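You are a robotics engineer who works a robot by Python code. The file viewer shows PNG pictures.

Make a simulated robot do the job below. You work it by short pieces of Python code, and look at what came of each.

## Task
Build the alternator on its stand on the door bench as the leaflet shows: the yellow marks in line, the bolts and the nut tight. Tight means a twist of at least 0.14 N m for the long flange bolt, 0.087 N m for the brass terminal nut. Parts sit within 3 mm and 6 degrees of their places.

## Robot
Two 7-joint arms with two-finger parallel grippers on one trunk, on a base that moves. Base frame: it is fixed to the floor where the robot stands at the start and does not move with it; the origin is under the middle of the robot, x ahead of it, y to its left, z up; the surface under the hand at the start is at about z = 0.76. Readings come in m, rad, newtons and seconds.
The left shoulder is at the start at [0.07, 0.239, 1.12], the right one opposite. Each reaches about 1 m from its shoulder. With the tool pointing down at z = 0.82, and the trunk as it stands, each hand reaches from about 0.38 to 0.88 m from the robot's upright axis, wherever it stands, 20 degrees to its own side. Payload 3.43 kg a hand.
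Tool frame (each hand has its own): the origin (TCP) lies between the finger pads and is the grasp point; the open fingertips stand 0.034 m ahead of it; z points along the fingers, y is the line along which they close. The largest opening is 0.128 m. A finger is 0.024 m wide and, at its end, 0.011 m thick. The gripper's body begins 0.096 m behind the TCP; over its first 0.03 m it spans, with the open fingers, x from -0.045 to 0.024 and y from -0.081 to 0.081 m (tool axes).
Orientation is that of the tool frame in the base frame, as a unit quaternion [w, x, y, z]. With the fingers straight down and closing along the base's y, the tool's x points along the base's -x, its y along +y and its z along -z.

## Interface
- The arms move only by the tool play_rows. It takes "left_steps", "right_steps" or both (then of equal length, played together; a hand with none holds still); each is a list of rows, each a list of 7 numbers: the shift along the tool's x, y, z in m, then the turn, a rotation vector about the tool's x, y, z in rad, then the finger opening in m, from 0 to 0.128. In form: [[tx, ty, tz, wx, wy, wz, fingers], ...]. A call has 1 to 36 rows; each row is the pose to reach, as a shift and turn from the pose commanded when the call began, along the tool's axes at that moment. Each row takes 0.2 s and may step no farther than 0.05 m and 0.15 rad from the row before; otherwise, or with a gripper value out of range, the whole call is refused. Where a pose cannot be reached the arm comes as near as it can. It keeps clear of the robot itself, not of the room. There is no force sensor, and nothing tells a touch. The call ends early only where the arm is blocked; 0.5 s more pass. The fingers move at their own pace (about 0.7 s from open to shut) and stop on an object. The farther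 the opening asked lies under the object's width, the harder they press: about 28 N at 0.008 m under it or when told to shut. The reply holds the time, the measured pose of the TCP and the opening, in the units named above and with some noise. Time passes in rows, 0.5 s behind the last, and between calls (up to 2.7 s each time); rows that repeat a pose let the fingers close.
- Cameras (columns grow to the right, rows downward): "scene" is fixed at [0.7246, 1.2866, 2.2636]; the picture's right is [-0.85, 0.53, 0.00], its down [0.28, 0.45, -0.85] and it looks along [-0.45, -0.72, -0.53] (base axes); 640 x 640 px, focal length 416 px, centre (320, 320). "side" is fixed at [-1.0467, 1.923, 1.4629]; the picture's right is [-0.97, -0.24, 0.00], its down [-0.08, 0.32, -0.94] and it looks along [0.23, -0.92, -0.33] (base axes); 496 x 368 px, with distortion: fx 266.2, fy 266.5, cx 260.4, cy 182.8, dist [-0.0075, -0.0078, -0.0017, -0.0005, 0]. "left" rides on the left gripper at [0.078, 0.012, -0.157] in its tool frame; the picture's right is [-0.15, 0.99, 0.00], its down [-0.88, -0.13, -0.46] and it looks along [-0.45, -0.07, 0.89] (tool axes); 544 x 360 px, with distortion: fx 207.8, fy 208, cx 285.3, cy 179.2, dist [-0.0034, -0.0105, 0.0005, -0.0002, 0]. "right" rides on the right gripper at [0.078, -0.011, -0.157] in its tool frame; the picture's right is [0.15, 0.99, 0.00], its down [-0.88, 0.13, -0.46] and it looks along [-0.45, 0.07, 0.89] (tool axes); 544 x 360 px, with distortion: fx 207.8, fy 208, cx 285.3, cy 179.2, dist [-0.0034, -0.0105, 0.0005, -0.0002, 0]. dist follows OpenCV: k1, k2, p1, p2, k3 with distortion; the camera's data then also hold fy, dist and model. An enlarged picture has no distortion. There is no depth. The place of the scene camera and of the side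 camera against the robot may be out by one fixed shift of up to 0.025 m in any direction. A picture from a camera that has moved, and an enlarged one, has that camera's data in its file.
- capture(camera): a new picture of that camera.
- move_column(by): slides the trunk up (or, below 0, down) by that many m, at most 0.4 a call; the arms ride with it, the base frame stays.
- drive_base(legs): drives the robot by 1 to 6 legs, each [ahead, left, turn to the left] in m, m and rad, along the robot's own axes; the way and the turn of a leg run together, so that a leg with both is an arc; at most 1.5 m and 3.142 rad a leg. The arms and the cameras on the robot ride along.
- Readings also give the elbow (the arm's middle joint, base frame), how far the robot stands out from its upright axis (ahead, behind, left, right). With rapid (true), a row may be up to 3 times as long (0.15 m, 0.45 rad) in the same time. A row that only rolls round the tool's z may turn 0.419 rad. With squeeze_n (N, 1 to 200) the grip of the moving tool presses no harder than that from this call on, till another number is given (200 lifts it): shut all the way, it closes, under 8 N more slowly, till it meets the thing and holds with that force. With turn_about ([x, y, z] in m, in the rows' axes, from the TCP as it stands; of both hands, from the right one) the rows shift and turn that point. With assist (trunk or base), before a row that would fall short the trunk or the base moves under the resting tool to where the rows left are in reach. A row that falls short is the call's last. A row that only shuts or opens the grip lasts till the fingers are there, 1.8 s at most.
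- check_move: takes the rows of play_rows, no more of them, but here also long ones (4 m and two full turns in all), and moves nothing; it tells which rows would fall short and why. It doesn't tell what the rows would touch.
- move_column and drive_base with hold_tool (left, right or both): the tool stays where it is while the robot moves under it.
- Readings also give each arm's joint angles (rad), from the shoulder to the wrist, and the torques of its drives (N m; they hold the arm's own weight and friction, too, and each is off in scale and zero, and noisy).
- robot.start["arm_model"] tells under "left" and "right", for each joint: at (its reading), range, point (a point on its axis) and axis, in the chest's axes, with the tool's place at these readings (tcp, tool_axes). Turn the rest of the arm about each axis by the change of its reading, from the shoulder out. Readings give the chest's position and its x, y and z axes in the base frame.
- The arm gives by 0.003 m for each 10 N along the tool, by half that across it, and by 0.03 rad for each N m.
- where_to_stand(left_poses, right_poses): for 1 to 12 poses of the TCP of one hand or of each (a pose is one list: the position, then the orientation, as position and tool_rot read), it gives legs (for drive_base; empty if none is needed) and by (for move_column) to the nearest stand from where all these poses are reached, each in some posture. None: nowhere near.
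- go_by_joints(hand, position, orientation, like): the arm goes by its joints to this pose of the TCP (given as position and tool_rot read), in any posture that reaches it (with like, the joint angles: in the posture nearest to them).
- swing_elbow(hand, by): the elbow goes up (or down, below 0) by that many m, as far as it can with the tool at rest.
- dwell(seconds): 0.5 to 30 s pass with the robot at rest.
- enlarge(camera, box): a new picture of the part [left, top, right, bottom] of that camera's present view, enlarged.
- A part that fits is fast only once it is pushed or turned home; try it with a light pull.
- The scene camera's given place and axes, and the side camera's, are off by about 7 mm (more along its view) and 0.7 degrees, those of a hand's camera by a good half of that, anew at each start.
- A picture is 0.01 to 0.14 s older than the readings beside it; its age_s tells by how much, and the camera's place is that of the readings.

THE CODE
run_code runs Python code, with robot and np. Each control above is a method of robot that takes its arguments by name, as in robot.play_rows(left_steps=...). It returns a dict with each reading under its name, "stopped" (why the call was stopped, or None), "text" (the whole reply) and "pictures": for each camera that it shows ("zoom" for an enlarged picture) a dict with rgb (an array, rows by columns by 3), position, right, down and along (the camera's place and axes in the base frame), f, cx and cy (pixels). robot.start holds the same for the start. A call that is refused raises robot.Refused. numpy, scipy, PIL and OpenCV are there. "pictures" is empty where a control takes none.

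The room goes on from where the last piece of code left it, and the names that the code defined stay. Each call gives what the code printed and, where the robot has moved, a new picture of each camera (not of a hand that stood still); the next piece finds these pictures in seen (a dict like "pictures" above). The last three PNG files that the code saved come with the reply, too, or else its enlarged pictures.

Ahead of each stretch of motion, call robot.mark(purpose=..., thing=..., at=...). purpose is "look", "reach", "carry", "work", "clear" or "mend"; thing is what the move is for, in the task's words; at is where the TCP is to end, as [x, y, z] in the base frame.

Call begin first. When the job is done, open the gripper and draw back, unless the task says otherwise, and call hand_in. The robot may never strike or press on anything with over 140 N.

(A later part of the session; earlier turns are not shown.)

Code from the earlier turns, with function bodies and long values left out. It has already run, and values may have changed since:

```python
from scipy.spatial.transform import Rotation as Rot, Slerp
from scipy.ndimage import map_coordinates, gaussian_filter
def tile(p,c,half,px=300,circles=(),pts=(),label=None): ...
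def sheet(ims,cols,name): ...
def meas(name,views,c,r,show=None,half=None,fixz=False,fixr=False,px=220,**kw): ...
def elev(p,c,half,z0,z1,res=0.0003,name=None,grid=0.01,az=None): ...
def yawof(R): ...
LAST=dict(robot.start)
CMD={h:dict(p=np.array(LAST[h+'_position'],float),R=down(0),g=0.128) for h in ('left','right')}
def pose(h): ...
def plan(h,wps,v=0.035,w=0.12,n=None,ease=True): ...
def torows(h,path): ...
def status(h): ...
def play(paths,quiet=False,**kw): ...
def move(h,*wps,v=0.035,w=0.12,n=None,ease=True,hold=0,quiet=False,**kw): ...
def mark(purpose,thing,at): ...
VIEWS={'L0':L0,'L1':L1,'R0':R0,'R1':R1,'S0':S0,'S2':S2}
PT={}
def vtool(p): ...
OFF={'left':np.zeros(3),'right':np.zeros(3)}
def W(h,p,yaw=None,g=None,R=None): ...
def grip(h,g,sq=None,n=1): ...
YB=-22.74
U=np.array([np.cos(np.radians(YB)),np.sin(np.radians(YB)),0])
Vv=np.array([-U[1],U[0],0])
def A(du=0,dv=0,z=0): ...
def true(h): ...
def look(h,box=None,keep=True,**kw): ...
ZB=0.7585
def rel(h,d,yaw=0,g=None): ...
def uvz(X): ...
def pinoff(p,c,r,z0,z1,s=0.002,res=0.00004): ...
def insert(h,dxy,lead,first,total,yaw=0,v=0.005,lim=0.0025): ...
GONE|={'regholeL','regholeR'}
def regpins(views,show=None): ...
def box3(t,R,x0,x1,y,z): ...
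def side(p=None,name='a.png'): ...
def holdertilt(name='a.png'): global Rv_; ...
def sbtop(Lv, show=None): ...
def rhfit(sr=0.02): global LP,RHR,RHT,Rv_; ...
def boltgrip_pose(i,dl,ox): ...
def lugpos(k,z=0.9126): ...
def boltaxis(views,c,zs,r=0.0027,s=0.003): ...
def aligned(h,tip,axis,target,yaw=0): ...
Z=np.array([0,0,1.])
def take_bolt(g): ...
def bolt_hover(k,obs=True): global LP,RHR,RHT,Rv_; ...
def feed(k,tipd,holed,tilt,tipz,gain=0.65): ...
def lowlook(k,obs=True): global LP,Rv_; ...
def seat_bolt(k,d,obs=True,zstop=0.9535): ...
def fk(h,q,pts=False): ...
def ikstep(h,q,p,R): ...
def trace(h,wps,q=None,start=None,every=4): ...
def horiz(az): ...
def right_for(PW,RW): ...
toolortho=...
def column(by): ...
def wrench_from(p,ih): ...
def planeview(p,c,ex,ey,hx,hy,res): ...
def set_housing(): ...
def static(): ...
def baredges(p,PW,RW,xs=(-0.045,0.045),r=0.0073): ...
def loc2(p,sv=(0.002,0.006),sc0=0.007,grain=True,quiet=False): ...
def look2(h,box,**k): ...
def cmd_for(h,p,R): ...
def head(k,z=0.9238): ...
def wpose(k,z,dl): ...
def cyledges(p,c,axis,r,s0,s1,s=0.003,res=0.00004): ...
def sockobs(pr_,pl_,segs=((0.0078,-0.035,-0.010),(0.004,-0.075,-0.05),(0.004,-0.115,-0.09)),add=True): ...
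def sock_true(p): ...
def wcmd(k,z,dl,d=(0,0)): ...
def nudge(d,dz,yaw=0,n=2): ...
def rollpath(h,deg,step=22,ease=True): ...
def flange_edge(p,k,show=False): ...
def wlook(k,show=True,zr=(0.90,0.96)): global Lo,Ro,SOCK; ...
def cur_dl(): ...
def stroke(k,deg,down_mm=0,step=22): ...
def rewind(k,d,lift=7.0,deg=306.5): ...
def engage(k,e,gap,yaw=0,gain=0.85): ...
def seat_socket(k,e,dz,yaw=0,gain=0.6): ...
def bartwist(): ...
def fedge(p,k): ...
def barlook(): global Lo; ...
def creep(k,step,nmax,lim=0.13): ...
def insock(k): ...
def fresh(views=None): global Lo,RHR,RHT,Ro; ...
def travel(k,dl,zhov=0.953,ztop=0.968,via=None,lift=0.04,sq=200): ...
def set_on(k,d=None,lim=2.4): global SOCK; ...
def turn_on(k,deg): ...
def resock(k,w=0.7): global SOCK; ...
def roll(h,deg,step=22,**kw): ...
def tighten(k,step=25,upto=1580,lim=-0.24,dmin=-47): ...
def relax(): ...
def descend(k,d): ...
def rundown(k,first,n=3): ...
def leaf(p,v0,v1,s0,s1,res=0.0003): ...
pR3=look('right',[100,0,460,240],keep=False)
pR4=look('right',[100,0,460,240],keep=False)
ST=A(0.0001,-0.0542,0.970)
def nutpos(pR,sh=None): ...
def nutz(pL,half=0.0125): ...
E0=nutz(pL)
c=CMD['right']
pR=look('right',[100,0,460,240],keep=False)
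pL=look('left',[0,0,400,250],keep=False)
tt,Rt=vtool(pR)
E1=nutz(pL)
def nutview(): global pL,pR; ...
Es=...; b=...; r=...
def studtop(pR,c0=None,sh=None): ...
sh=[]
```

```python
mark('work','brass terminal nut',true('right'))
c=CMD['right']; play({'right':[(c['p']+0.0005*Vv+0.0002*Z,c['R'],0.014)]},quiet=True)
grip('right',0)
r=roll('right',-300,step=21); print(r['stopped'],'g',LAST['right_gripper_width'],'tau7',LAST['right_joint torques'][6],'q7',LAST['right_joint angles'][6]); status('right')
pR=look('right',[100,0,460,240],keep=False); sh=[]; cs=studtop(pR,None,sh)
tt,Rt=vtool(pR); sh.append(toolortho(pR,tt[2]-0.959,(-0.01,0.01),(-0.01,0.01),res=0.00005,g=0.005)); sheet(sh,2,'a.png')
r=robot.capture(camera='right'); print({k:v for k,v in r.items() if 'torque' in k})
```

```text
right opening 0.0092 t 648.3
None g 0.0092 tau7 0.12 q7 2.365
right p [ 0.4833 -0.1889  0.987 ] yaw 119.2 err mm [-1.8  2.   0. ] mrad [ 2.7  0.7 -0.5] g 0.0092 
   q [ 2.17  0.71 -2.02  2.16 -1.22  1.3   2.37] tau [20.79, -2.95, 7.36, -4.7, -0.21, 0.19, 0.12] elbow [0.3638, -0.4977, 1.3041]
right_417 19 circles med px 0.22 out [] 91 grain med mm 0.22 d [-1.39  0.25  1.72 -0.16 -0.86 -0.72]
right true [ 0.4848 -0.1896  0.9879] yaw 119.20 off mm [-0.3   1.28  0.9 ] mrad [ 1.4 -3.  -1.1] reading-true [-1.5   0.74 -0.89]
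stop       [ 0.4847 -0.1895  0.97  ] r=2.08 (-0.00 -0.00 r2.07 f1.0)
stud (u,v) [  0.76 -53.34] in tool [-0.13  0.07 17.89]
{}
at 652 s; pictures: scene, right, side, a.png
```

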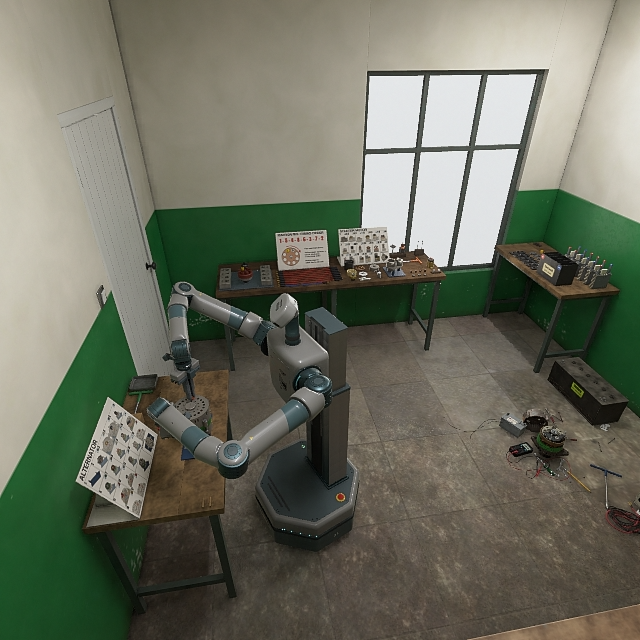

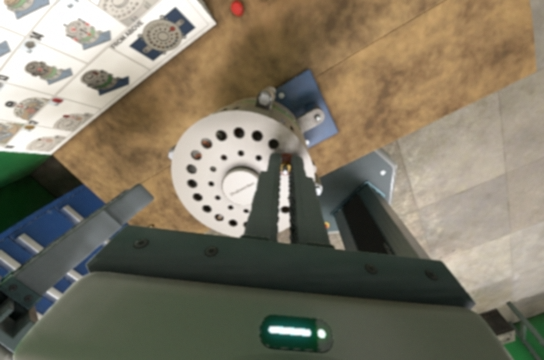

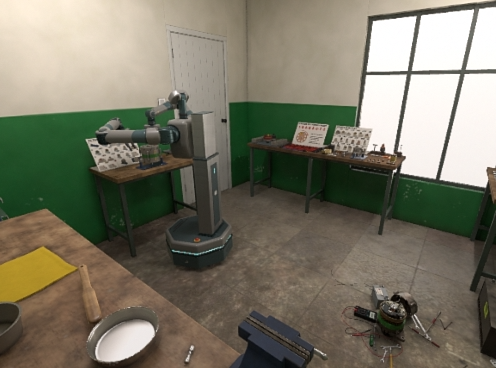

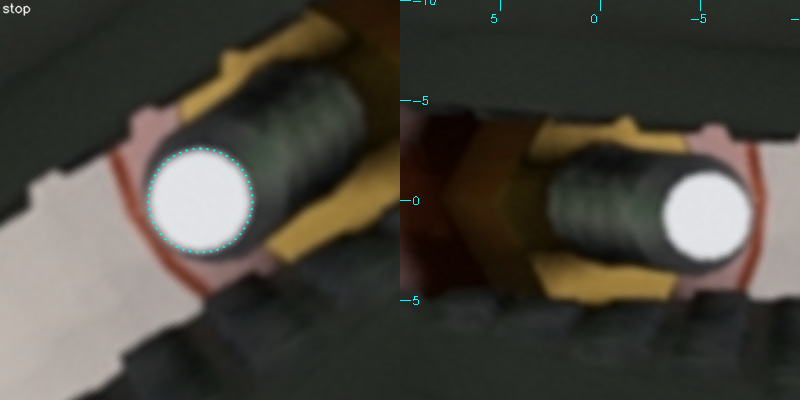

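```python
mark('work','brass terminal nut',true('right'))
c=CMD['right']; play({'right':[(c['p'],c['R'],0.0175),(c['p']-0.0003*Vv,c['R'],0.0175)]},quiet=True)
r=roll('right',300,step=23); print(LAST['right_joint torques'][6])
a,b=nutview(); Es+=[a]; cs=studtop(pR)
sheet(Es[-2:]+[b],3,'a.png')
```

```text
0.08
right_418 9 circles med px 0.22 out [] 83 grain med mm 0.24 d [ 0.05  0.94  0.96  0.01 -0.73  0.02]
right true [ 0.4843 -0.1901  0.9891] yaw 59.30 off mm [-0.73  1.11  2.13] mrad [0.1 1.6 0.7] reading-true [-0.36  1.79  0.69]
left_419 28 circles med px 0.29 out [] 148 grain med mm 0.20 d [-0.48 -1.62  0.81  0.22 -0.78 -1.11]
left true [ 0.6012 -0.0278  0.96  ] yaw -22.79 off mm [-0.88  1.28  1.03] mrad [ 0.2 -1.2 -0.4] reading-true [-0.09 -0.76  0.37]
TCP-stud [ 0.43  0.17 19.11]
stop       [ 0.4843 -0.1895  0.97  ] r=2.04 (-0.00 -0.00 r2.05 f0.7)
stud (u,v) [  0.37 -53.49] in tool [-0.53  0.21 19.11]
at 656 s; pictures: scene, right, side, a.png
```

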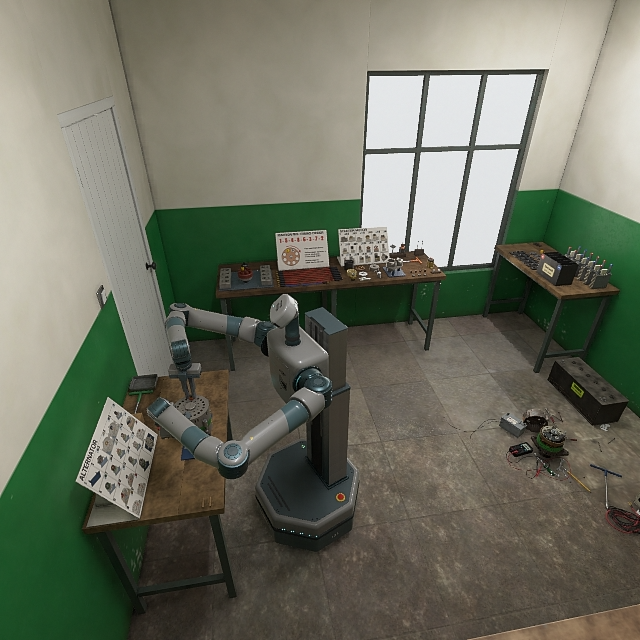

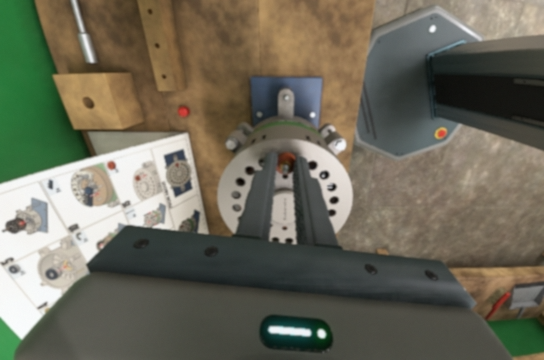

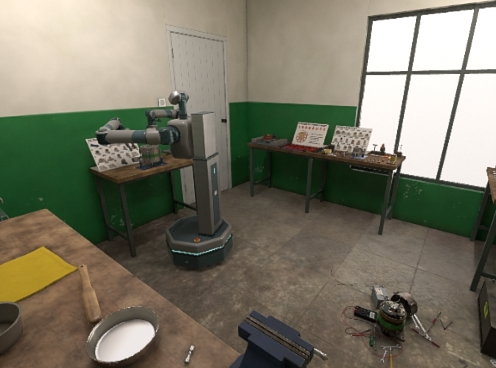

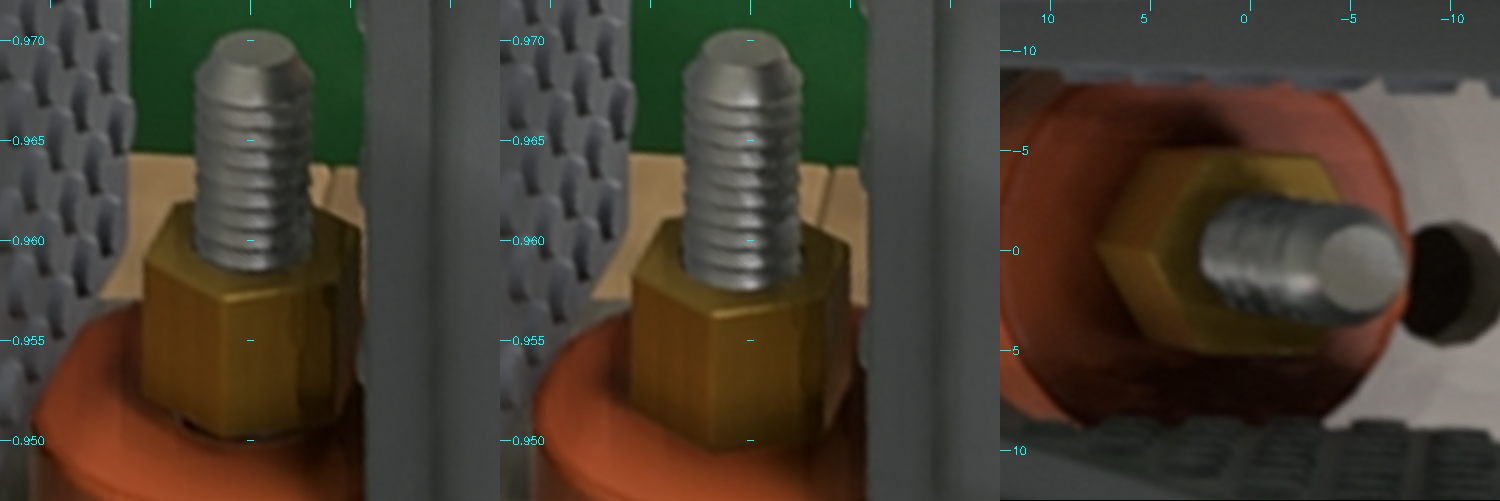

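```python
mark('work','brass terminal nut',true('right'))
c=CMD['right']; play({'right':[(c['p']-0.0005*Z,c['R'],0.014)]},quiet=True)
grip('right',0)
TOT=0
def rep():
    p,R=pose('right'); er=Rot.from_matrix(R@CMD['right']['R'].T).as_rotvec()
    print(TOT,'tau7',LAST['right_joint torques'][6],'g',LAST['right_gripper_width'],'yaw err mrad %.1f'%(er[2]*1e3),'q7',LAST['right_joint angles'][6]); return LAST['right_joint torques'][6]
rep()
for d in(140,70,28,10,8,8):
    roll('right',-d,step=20); TOT+=d
    if rep()>0.27 or LAST['right_gripper_width']>0.0099: break
pR=look('right',[100,0,460,240],keep=False); sh=[]; cs=studtop(pR,None,sh)
tt,Rt=vtool(pR); sh.append(toolortho(pR,tt[2]-0.9585,(-0.01,0.01),(-0.01,0.01),res=0.00005,g=0.005)); sheet(sh,2,'a.png')
```

```text
right opening 0.0093 t 657.8
0 tau7 0.08 g 0.0093 yaw err mrad -0.5 q7 -2.773
140 tau7 0.15 g 0.0093 yaw err mrad 1.3 q7 -0.365
210 tau7 0.19 g 0.0093 yaw err mrad -1.3 q7 0.834
238 tau7 0.17 g 0.0093 yaw err mrad 0.0 q7 1.307
248 tau7 0.21 g 0.0093 yaw err mrad 2.4 q7 1.48
256 tau7 0.29 g 0.0095 yaw err mrad 3.3 q7 1.614
right_420 26 circles med px 0.25 out [] 104 grain med mm 0.20 d [-3.99  0.49  1.31  0.13 -1.68 -1.52]
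right true [ 0.4849 -0.1895  0.9882] yaw 163.43 off mm [-0.11  1.71  1.69] mrad [ 6.1 -0.8  3. ] reading-true [-0.67  0.29  0.13]
stop       [ 0.484  -0.1892  0.97  ] r=2.03 (0.00 -0.00 r2.03 f0.9)
stud (u,v) [ -0.01 -53.32] in tool [-0.86  0.1  18.17]
at 664 s; pictures: scene, right, side, a.png
```

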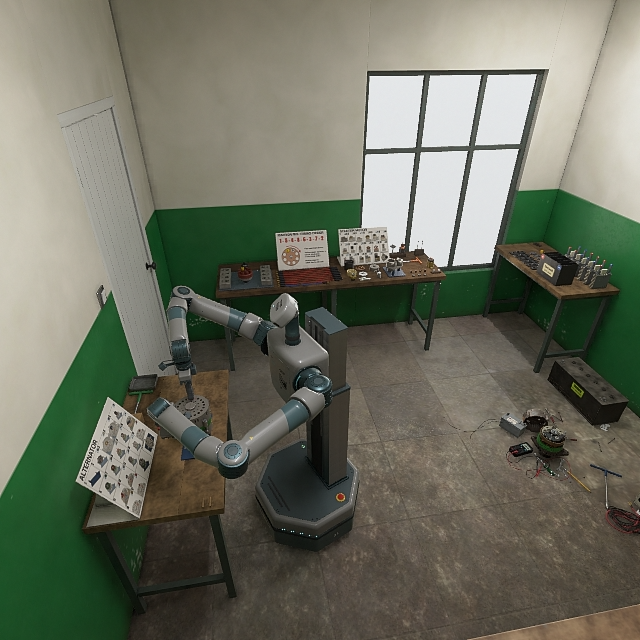

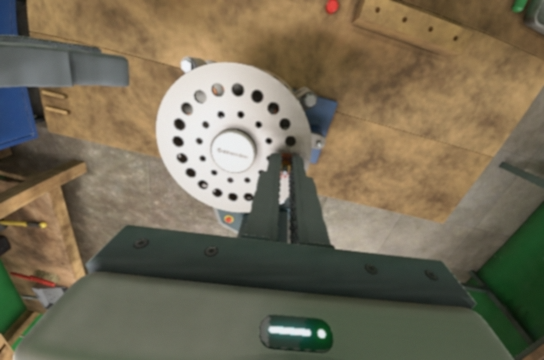

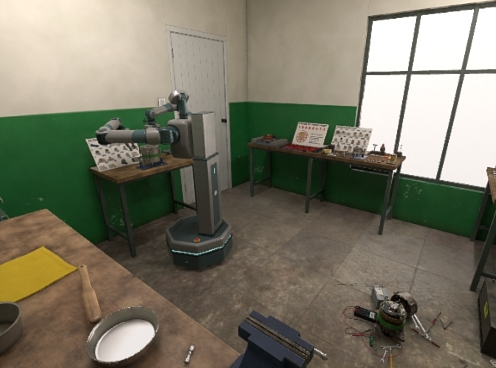

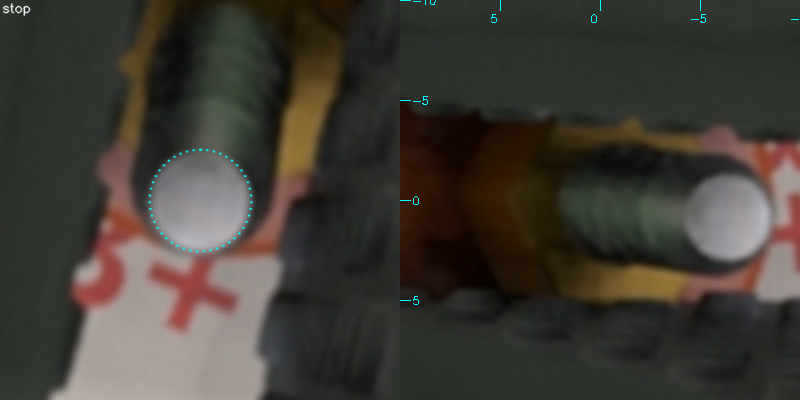

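```python
for d in(8,6):
    roll('right',-d,step=20); TOT+=d
    if rep()>0.38 or LAST['right_gripper_width']>0.0102: break
pR=look('right',[100,0,460,240],keep=False); sh=[]; cs=studtop(pR,None,sh)
tt,Rt=vtool(pR); sh.append(toolortho(pR,tt[2]-0.9585,(-0.01,0.01),(-0.01,0.01),res=0.00005,g=0.005)); sheet(sh,2,'a.png')
```

```text
264 tau7 0.35 g 0.0095 yaw err mrad 2.5 q7 1.751
270 tau7 0.33 g 0.0094 yaw err mrad 10.7 q7 1.845
right_421 25 circles med px 0.26 out [] 116 grain med mm 0.19 d [-3.56  0.02  1.97  0.49 -0.6  -1.38]
right true [ 0.4849 -0.1897  0.9881] yaw 150.00 off mm [-0.04  1.47  1.66] mrad [ 5.1 -1.9 12.8] reading-true [-0.64  0.32  0.15]
stop       [ 0.484  -0.1892  0.97  ] r=2.05 (0.00 0.00 r2.05 f1.0)
stud (u,v) [ -0.05 -53.3 ] in tool [-1.07  0.11 18.15]
at 665 s; pictures: scene, right, side, a.png
```

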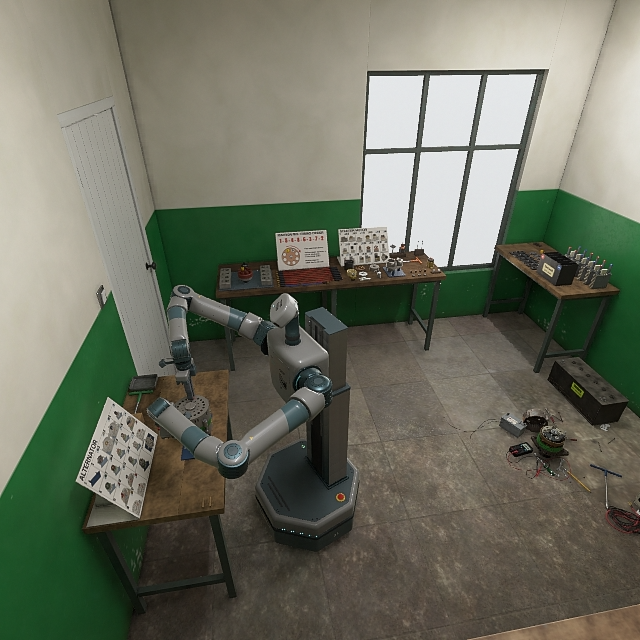

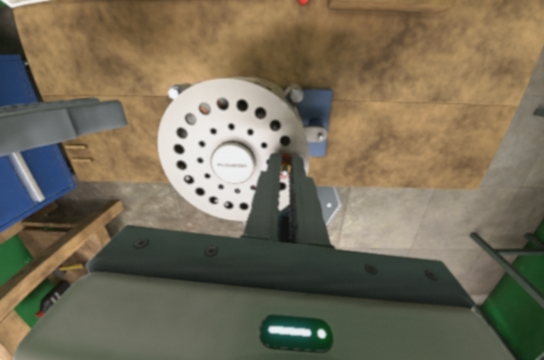

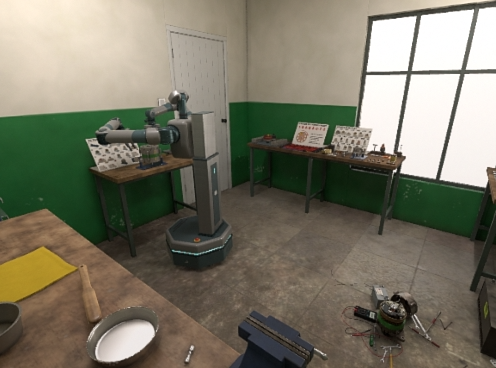

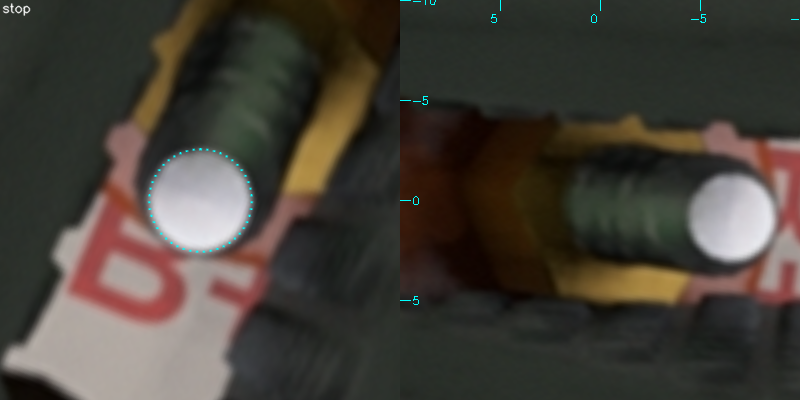

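```python
STF=cs.copy(); YC=YB-90
mark('clear','brass terminal nut',true('right')+0.03*Z)
grip('right',0.019); print('idle tau7',LAST['right_joint torques'][6])
print(yawof(CMD['right']['R']))
CAP=A(0.1808,-0.0738,0.7745)
OFF['right']=np.array([-0.001,0.0015,0.0016])
pr=plan('right',[rel('right',[0,0,0.03]),W('right',A(0.09,-0.066,1.02),YB-150,g=0.024),W('right',A(0.17,-0.076,0.935),YB-100,g=0.026),W('right',[CAP[0],CAP[1],0.84],YC,g=0.026)],v=0.03,w=0.125)
print(len(pr),robot.check_move(right_steps=torows('right',pr))['text'][:300])
mark('reach','red cap',[CAP[0],CAP[1],0.84])
r=play({'right':pr}); print(r['stopped'])
pR=look('right',[100,0,460,240],keep=False); pL=look('left',[0,0,400,250],keep=False)
sh=[]
cC,rC=meas('capT',[pR3,pR4,pR],CAP,0.005,sh,sc=0.0015,sr=0.0005,px=400,half=0.0125); print(uvz(cC))
sh.append(elev(pL,STF,0.02,0.936,0.976,res=0.0001,grid=0.005)); sheet(sh,4,'a.png')
```

```text
right opening 0.0187 t 665.7
idle tau7 0.15
149.26000000000002
26 every row is in reach
right p [ 0.6422 -0.2769  0.8404] yaw -112.8 err mm [-1.7  2.6  2. ] mrad [-0.6  4.4 -1.8] g 0.0259 
   q [ 1.7   0.75 -1.89  1.65 -1.49  1.34 -0.3 ] tau [23.67, 0.11, 7.82, -1.98, -0.17, -0.07, 0.1] elbow [0.4056, -0.5076, 1.157]
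None
right_422 0 circles med px 0.00 out [] 22 grain med mm 0.19 d [-0.28 -0.5   0.37  1.63 -1.23 -0.25]
right true [ 0.6432 -0.2772  0.8406] yaw -112.88 off mm [-0.68  2.26  2.16] mrad [ 0.2  5.8 -2.4] reading-true [-0.98  0.34 -0.16]
left_423 28 circles med px 0.36 out [] 67 grain med mm 0.22 d [-0.25 -1.2   0.5   0.28 -0.79 -1.14]
left true [ 0.6012 -0.028   0.9599] yaw -22.83 off mm [-0.91  1.1   0.94] mrad [-0.  -1.3 -1. ] reading-true [-0.16 -0.77  0.36]
capT       [ 0.6428 -0.2779  0.7735] r=4.99 (-0.03 -0.02 r4.99 f0.9) (-0.02 0.03 r4.99 f0.9) (0.06 -0.04 r4.97 f0.8)
[ 0.1807 -0.0737  0.7735]
at 671 s; pictures: scene, right, side, a.png
```

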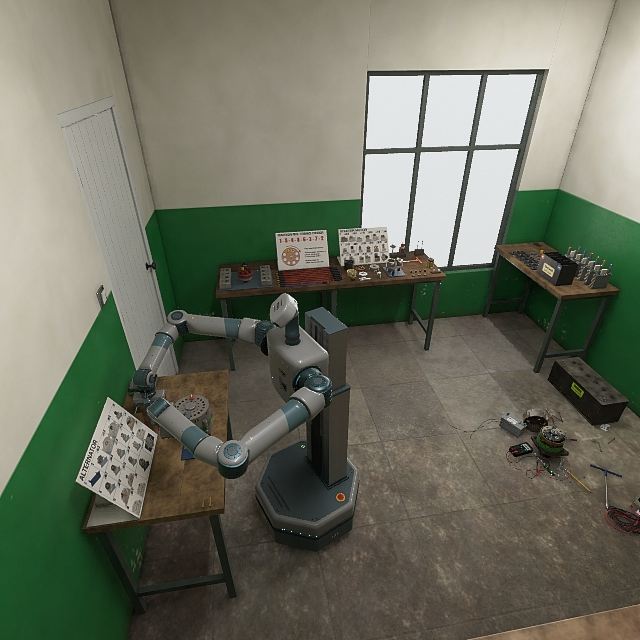

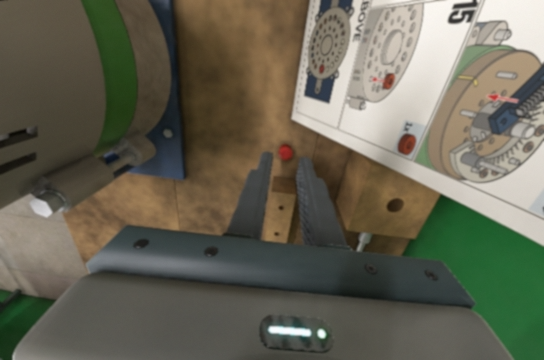

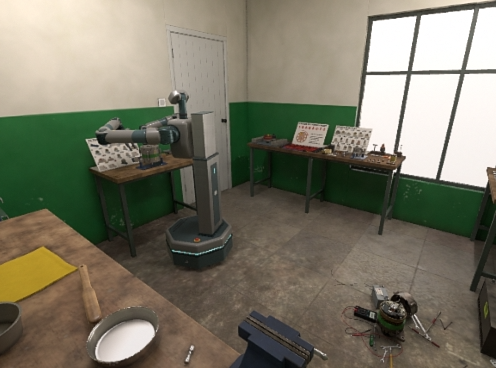

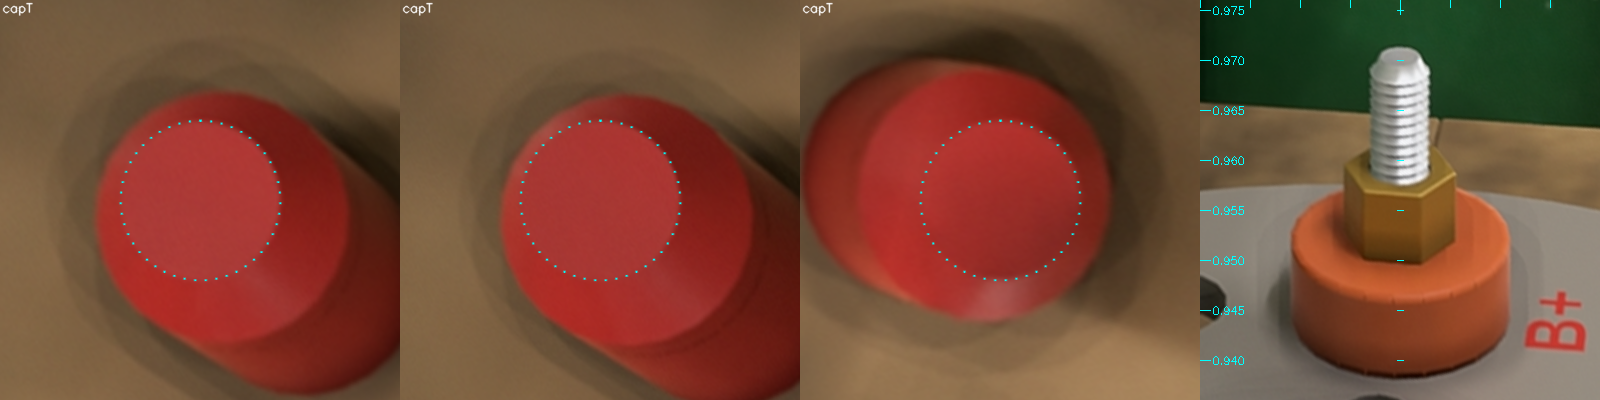

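```python
CAP=cC.copy(); ZC=ZB+0.035+0.002
for k in list(PT):
    if np.linalg.norm(np.array(PT[k]['c'])[:2]-CAP[:2])<0.01: GONE.add(k); print('gone',k)
mark('reach','red cap',[CAP[0],CAP[1],ZC])
move('right',W('right',[CAP[0],CAP[1],ZC+0.015],YC,g=0.024),W('right',[CAP[0],CAP[1],ZC],YC,g=0.024),v=0.014)
pR=look('right',[100,0,460,240],keep=False); sh=[]
c4,_=meas('capT',[pR],CAP,0.005,sh,sc=0.0008,sr=0.0002,px=400,half=0.016)
tt,Rt=vtool(pR); ih=Rt.T@(c4-tt); print('cap top in tool',np.round(ih*1e3,2))
if abs(ih[0])<0.0015 and abs(ih[1])<0.0015:
    grip('right',0,sq=200)
    pR=look('right',[100,0,460,240],keep=False)
    c4,_=meas('capT',[pR],CAP,0.005,sh,sc=0.0008,sr=0.0002,px=400,half=0.016)
    tt,Rt=vtool(pR); IHC=Rt.T@(c4-tt); print('cap top in tool',np.round(IHC*1e3,2))
sh.append(leaf(VIEWS['left_36'],0.125,0.165,0.02,0.06,res=0.0001))
sheet(sh,3,'a.png')
```

```text
right p [ 0.6415 -0.2778  0.7943] yaw -112.8 err mm [-1.9  2.4  1. ] mrad [-0.6  4.4 -1.8] g 0.0241 
   q [ 1.63  0.74 -1.91  1.63 -1.54  1.28 -0.29] tau [23.86, 1.11, 7.53, -1.57, -0.19, -0.1, 0.17] elbow [0.4083, -0.5058, 1.1328]
right_424 0 circles med px 0.00 out [] 7 grain med mm 0.25 d [-0.02 -0.3   0.12  1.55 -0.21 -0.43]
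right true [ 0.6427 -0.278   0.7948] yaw -112.92 off mm [-0.77  2.18  1.41] mrad [-0.9  5.6 -3.1] reading-true [-1.17  0.18 -0.46]
capT       [ 0.6428 -0.278   0.7735] r=4.98 (-0.00 0.00 r4.98 f1.0)
cap top in tool [ 0.03  0.2  21.21]
right opening 0.0148 t 672.9
right_425 0 circles med px 0.00 out [] 8 grain med mm 0.12 d [-0.03 -0.31  0.06  2.   -0.23 -0.51]
right true [ 0.6426 -0.2784  0.7943] yaw -112.92 off mm [-0.79  1.74  0.98] mrad [ 6.2  2.9 -3.2] reading-true [-1.15  0.12 -0.13]
capT       [ 0.6427 -0.2782  0.7735] r=4.96 (-0.00 0.00 r4.96 f0.8)
cap top in tool [ 0.14  0.11 20.78]
at 673 s; pictures: scene, right, side, a.png
```

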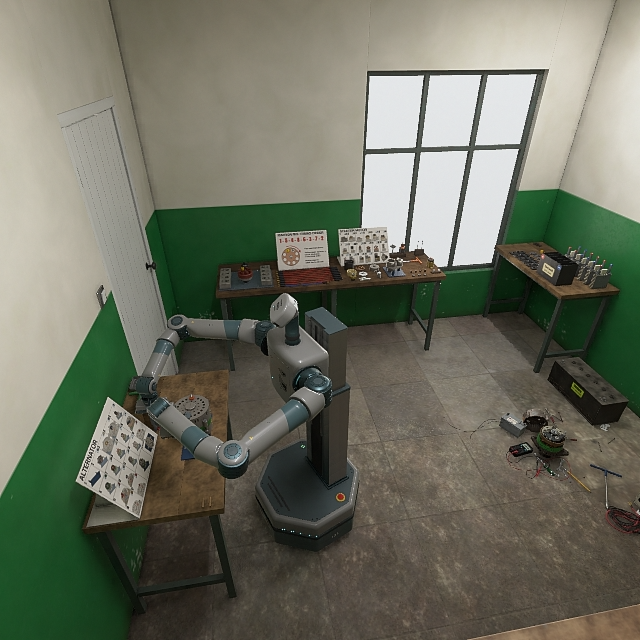

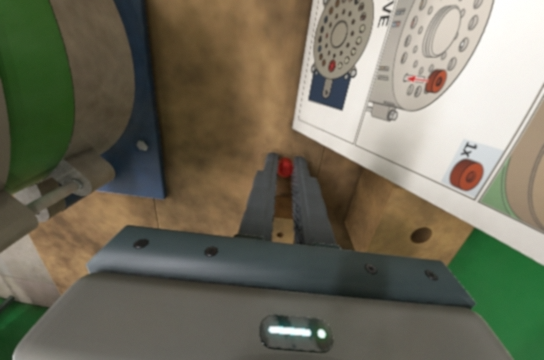

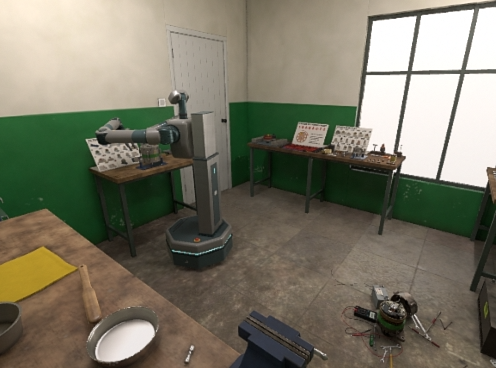

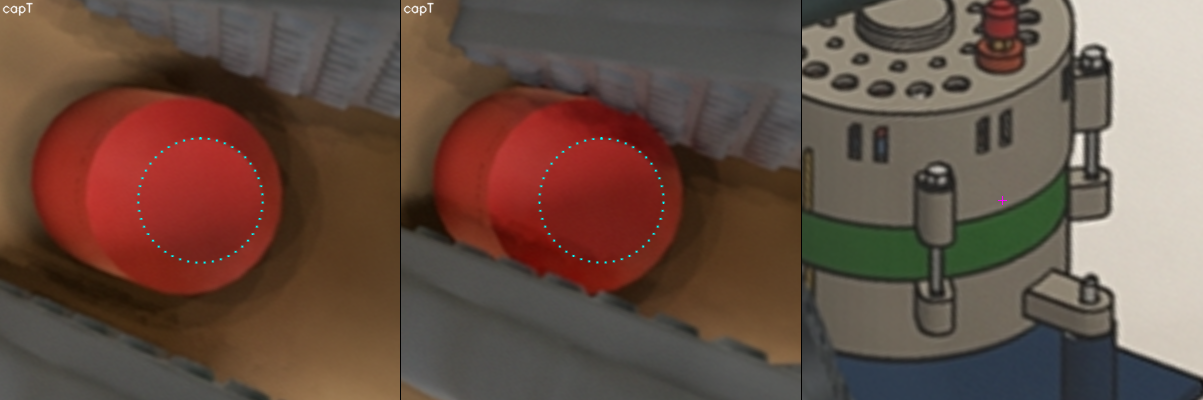

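```python
HC=IHC[2]+0.015
OFF['right']=np.array([-0.0007,0.0012,0.0018])
pr=plan('right',[W('right',A(0.178,-0.074,0.88)),W('right',A(0.14,-0.07,0.985)),W('right',A(0.06,-0.06,1.028)),W('right',A(0.008,-0.054,1.026)),W('right',[STF[0],STF[1],0.975+HC],YC)],v=0.03)
print(len(pr),robot.check_move(right_steps=torows('right',pr))['text'][:300])
mark('carry','red cap',[STF[0],STF[1],0.975+HC])
r=play({'right':pr}); print(r['stopped'])
def capview(z0=0.95,z1=0.99):
    global pR,pL
    pR=look('right',[100,0,460,240],keep=False); pL=look('left',[0,0,400,250],keep=False); sh=[]
    tt,Rt=vtool(pR); c,_=meas('capT',[pR],tt+Rt@IHC,0.00497,sh,sc=0.0008,sr=0.0002,px=500,half=0.016)
    print('in hand',np.round(Rt.T@(c-tt)*1e3,2),'cap-stud (u,v)',np.round((uvz(c)-uvz(STF))[:2]*1e3,2),'bottom %.4f'%(c[2]-0.015))
    sh.append(elev(pL,STF,0.02,z0,z1,res=0.00008,grid=0.005)); return sh
sh=capview(); sh.append(elev(pR,STF,0.02,0.93,0.97,res=0.00008,grid=0.005)); sheet(sh,3,'a.png')
print(pinoff(pL,STF,0.0029,0.962,0.967))
```

```text
15 every row is in reach
right p [ 0.4838 -0.1895  1.0109] yaw -112.8 err mm [-0.9  0.9  1.9] mrad [ 1.1  5.5 -1.8] g 0.0148 
   q [ 2.03  0.75 -1.76  2.14 -1.22  1.5   0.17] tau [19.06, -1.84, 6.33, -3.8, -0.23, 0.01, 0.08] elbow [0.3728, -0.5086, 1.2631]
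None
right_426 28 circles med px 0.24 out [] 127 grain med mm 0.16 d [-2.31 -2.18  0.98  1.32  0.05 -0.06]
right true [ 0.4846 -0.189   1.011 ] yaw -112.86 off mm [-0.09  1.44  2.04] mrad [ 2.8  3.9 -2.1] reading-true [-0.81 -0.55 -0.12]
left_427 28 circles med px 0.28 out [] 147 grain med mm 0.22 d [-0.49 -1.56  0.94  0.24 -0.81 -1.21]
left true [ 0.6011 -0.0279  0.96  ] yaw -22.80 off mm [-0.96  1.25  0.99] mrad [ 0.1 -1.1 -0.7] reading-true [-0.1  -0.72  0.41]
capT       [ 0.4847 -0.1887  0.9902] r=4.97 (-0.00 0.00 r4.97 f0.9)
in hand [ 0.21  0.09 20.78] cap-stud (u,v) [0.47 0.69] bottom 0.9752
(array([-0.9638,  0.2665,  0.    ]), np.float64(-0.00011999999999999511), np.float64(0.0029000000000000007), np.float64(14.416606088448754))
at 677 s; pictures: scene, right, side, a.png
```

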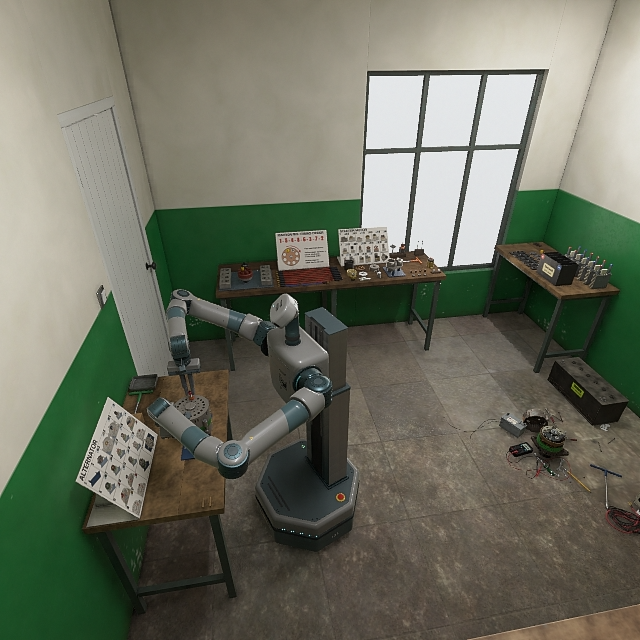

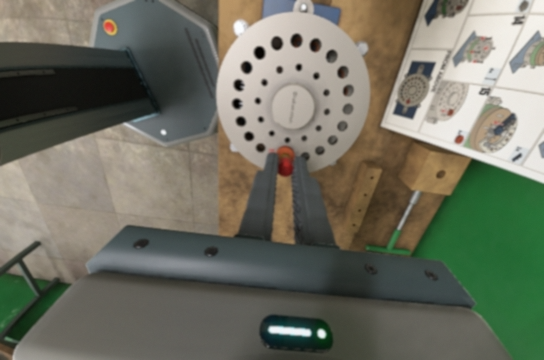

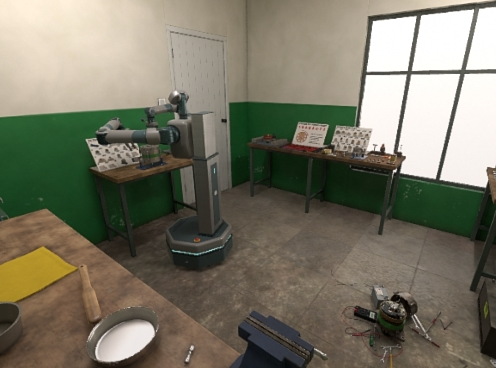

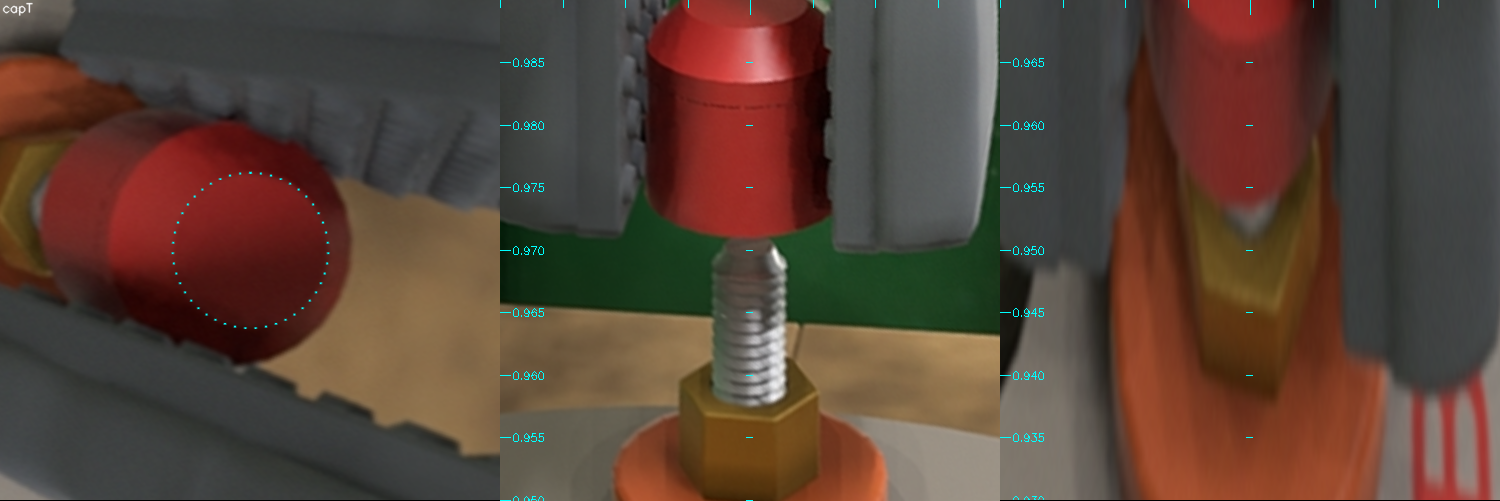

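```python
d=(-0.0002*U-0.0004*Vv)
mark('carry','red cap',[STF[0],STF[1],0.960+HC])
ok=insert('right',d[:2],0.003,0.009,0.0148,v=0.004); print(ok); status('right')
sh=capview(0.943,0.983); sheet(sh,2,'a.png')
```

```text
stage 1 lag mm -0.8
stage 2 lag mm 2.8
True
right p [ 0.483  -0.1884  0.999 ] yaw -112.8 err mm [-1.4  2.3  4.8] mrad [-0.6  4.4 -1.8] g 0.0148 
   q [ 2.01  0.75 -1.77  2.15 -1.25  1.49  0.18] tau [16.73, -1.49, 5.49, -2.91, -0.1, -0.2, 0.15] elbow [0.375, -0.5087, 1.2533]
right_428 28 circles med px 0.24 out [] 115 grain med mm 0.16 d [-2.92 -2.13  1.68  2.39 -0.87 -0.06]
right true [ 0.4839 -0.1888  0.9982] yaw -112.84 off mm [-0.49  1.85  4.03] mrad [ 2.2  2.7 -1.7] reading-true [-0.87  0.43  0.79]
left_429 28 circles med px 0.29 out [] 140 grain med mm 0.22 d [-1.34 -1.74  0.44 -0.07 -0.62  0.57]
left true [ 0.6009 -0.0278  0.9602] yaw -22.80 off mm [-1.17  1.32  1.24] mrad [ 0.1 -1.4 -0.5] reading-true [-0.2  -0.7   0.46]
capT       [ 0.484  -0.1886  0.9774] r=4.97 (-0.00 0.00 r4.97 f0.8)
in hand [ 0.21  0.09 20.78] cap-stud (u,v) [-0.24  0.51] bottom 0.9624
at 678 s; pictures: scene, right, side, a.png
```

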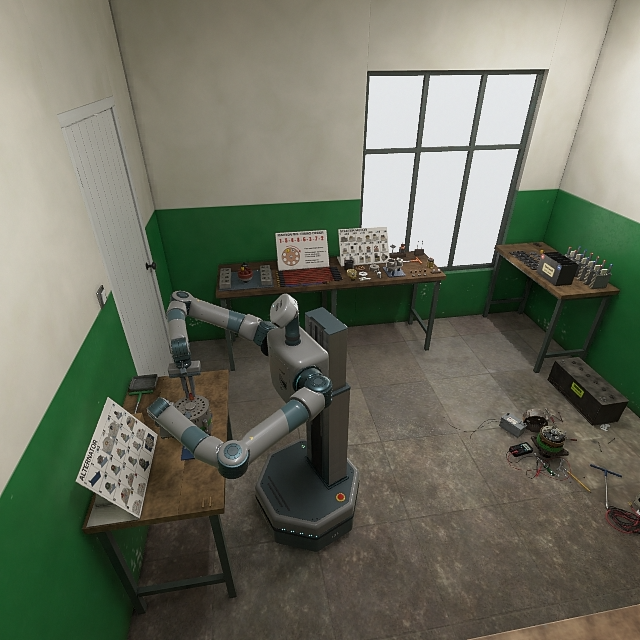

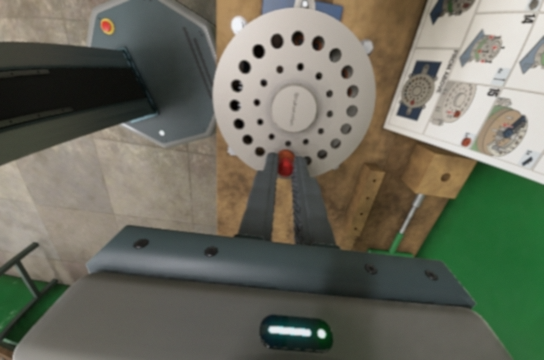

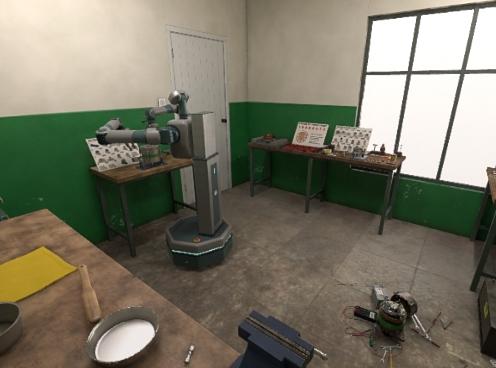

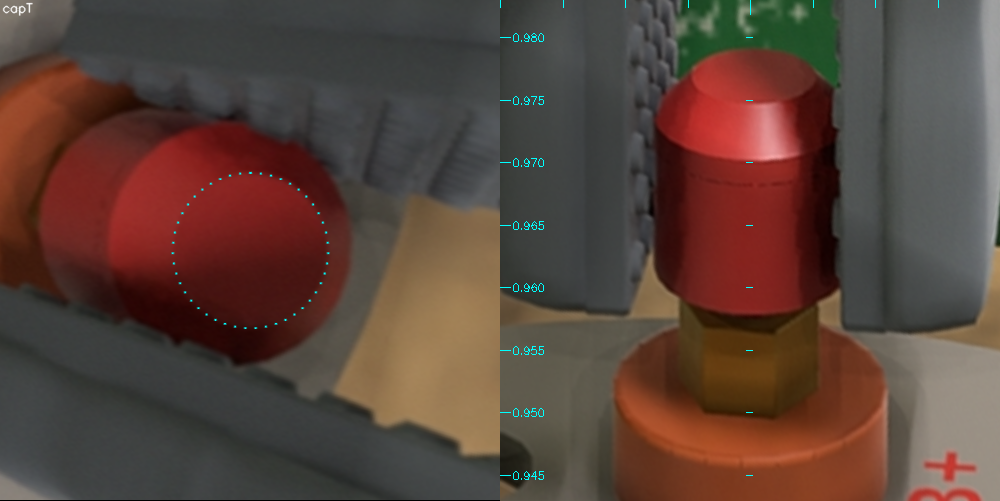

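```python
def capz(pL):
    im=elev(pL,STF,0.003,0.95,0.985,res=0.00004,grid=0).astype(float).mean(1)
    red=(im[:,0]-im[:,1])/(im[:,0]+im[:,1]+1); red=gaussian_filter(red,2); z=0.985-np.arange(len(red))*0.00004
    g=np.gradient(red); top=z[np.argmax(g*(z>0.972))]; bot=z[np.argmin(g*((z<0.963)&(z>0.953)))]
    return round(top*1e3,2),round(bot*1e3,2)
print(capz(pL)); Cs=[sh[1]]
mark('work','red cap',[STF[0],STF[1],0.9605+HC])
move('right',rel('right',[0,0,-0.004]),v=0.002,quiet=True); status('right')
sh=capview(0.943,0.983); print(capz(pL)); Cs.append(sh[1]); sheet(Cs,3,'a.png')
```

```text
(np.float64(979.12), np.float64(957.6))
right p [ 0.482  -0.1902  0.9974] yaw -113.0 err mm [-2.4  0.5  7.2] mrad [-1.7 -1.1 -4.6] g 0.0148 
   q [ 2.    0.75 -1.77  2.15 -1.25  1.49  0.18] tau [14.12, -2.89, 2.86, -1.64, 0.32, -0.66, 0.13] elbow [0.3743, -0.5121, 1.2526]
right_430 28 circles med px 0.24 out [] 114 grain med mm 0.16 d [-2.11 -1.26  0.82  1.45  0.13 -0.68]
right true [ 0.484  -0.1891  0.9972] yaw -112.88 off mm [-0.37  1.55  6.98] mrad [ 1.2 -0.1 -2.4] reading-true [-1.99 -1.07  0.24]
left_431 29 circles med px 0.29 out [] 145 grain med mm 0.20 d [-1.34 -1.67  0.49 -0.08 -0.67  0.53]
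left true [ 0.6011 -0.0281  0.9599] yaw -22.79 off mm [-0.98  1.07  0.91] mrad [ 0.2 -1.  -0.5] reading-true [-0.29 -0.74  0.49]
capT       [ 0.4842 -0.1889  0.9764] r=4.97 (-0.00 0.00 r4.97 f0.8)
in hand [ 0.21  0.09 20.78] cap-stud (u,v) [0.05 0.29] bottom 0.9614
(np.float64(978.2), np.float64(956.64))
at 679 s; pictures: scene, side, a.png
```

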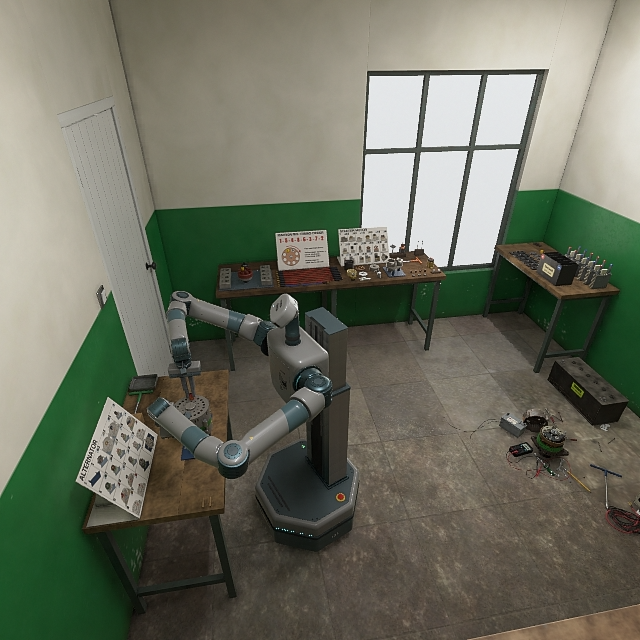

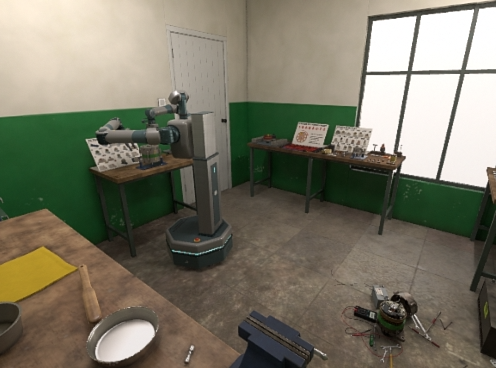

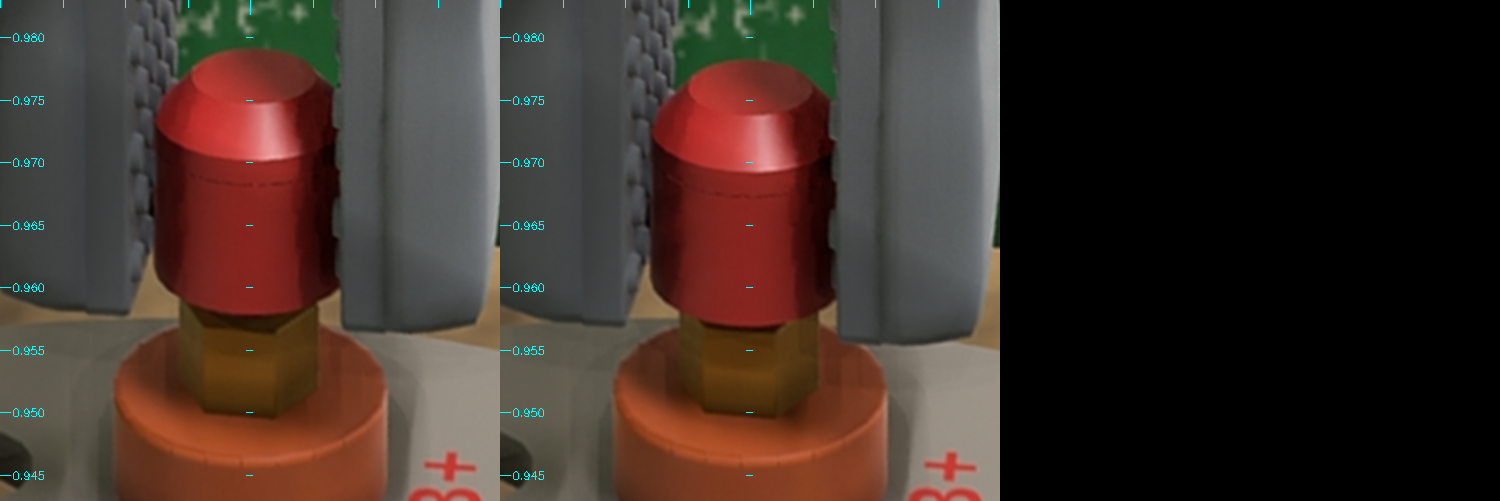

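```python
move('right',rel('right',[0,0,-0.0045]),v=0.002,quiet=True); status('right')
sh=capview(0.943,0.983); print(capz(pL)); Cs.append(sh[1]); sheet(Cs,3,'a.png')
```

```text
right p [ 0.4819 -0.1901  0.9972] yaw -113.0 err mm [-2.5  0.6 11.5] mrad [-3.3 -2.2 -4.6] g 0.0148 
   q [ 2.    0.75 -1.77  2.15 -1.26  1.49  0.18] tau [10.14, -3.4, 0.92, -0.65, 0.24, -0.99, 0.11] elbow [0.3774, -0.5078, 1.2518]
right_432 27 circles med px 0.23 out [] 118 grain med mm 0.17 d [-1.86 -0.2  -0.51  0.23  0.58 -0.39]
right true [ 0.4839 -0.1891  0.9971] yaw -112.90 off mm [-0.44  1.58 11.4 ] mrad [ 0.7 -3.2 -2.8] reading-true [-2.02 -0.99  0.12]
left_433 28 circles med px 0.28 out [] 145 grain med mm 0.22 d [-1.25 -1.72  0.44 -0.12 -0.69  0.35]
left true [ 0.6005 -0.0278  0.9603] yaw -22.81 off mm [-1.55  1.33  1.31] mrad [-0.  -1.7 -0.5] reading-true [-0.82  0.2   0.99]
capT       [ 0.4842 -0.189   0.9763] r=4.98 (-0.00 0.00 r4.98 f0.8)
in hand [ 0.16  0.14 20.78] cap-stud (u,v) [0.08 0.25] bottom 0.9613
(np.float64(978.2), np.float64(956.64))
at 680 s; pictures: scene, side, a.png
```

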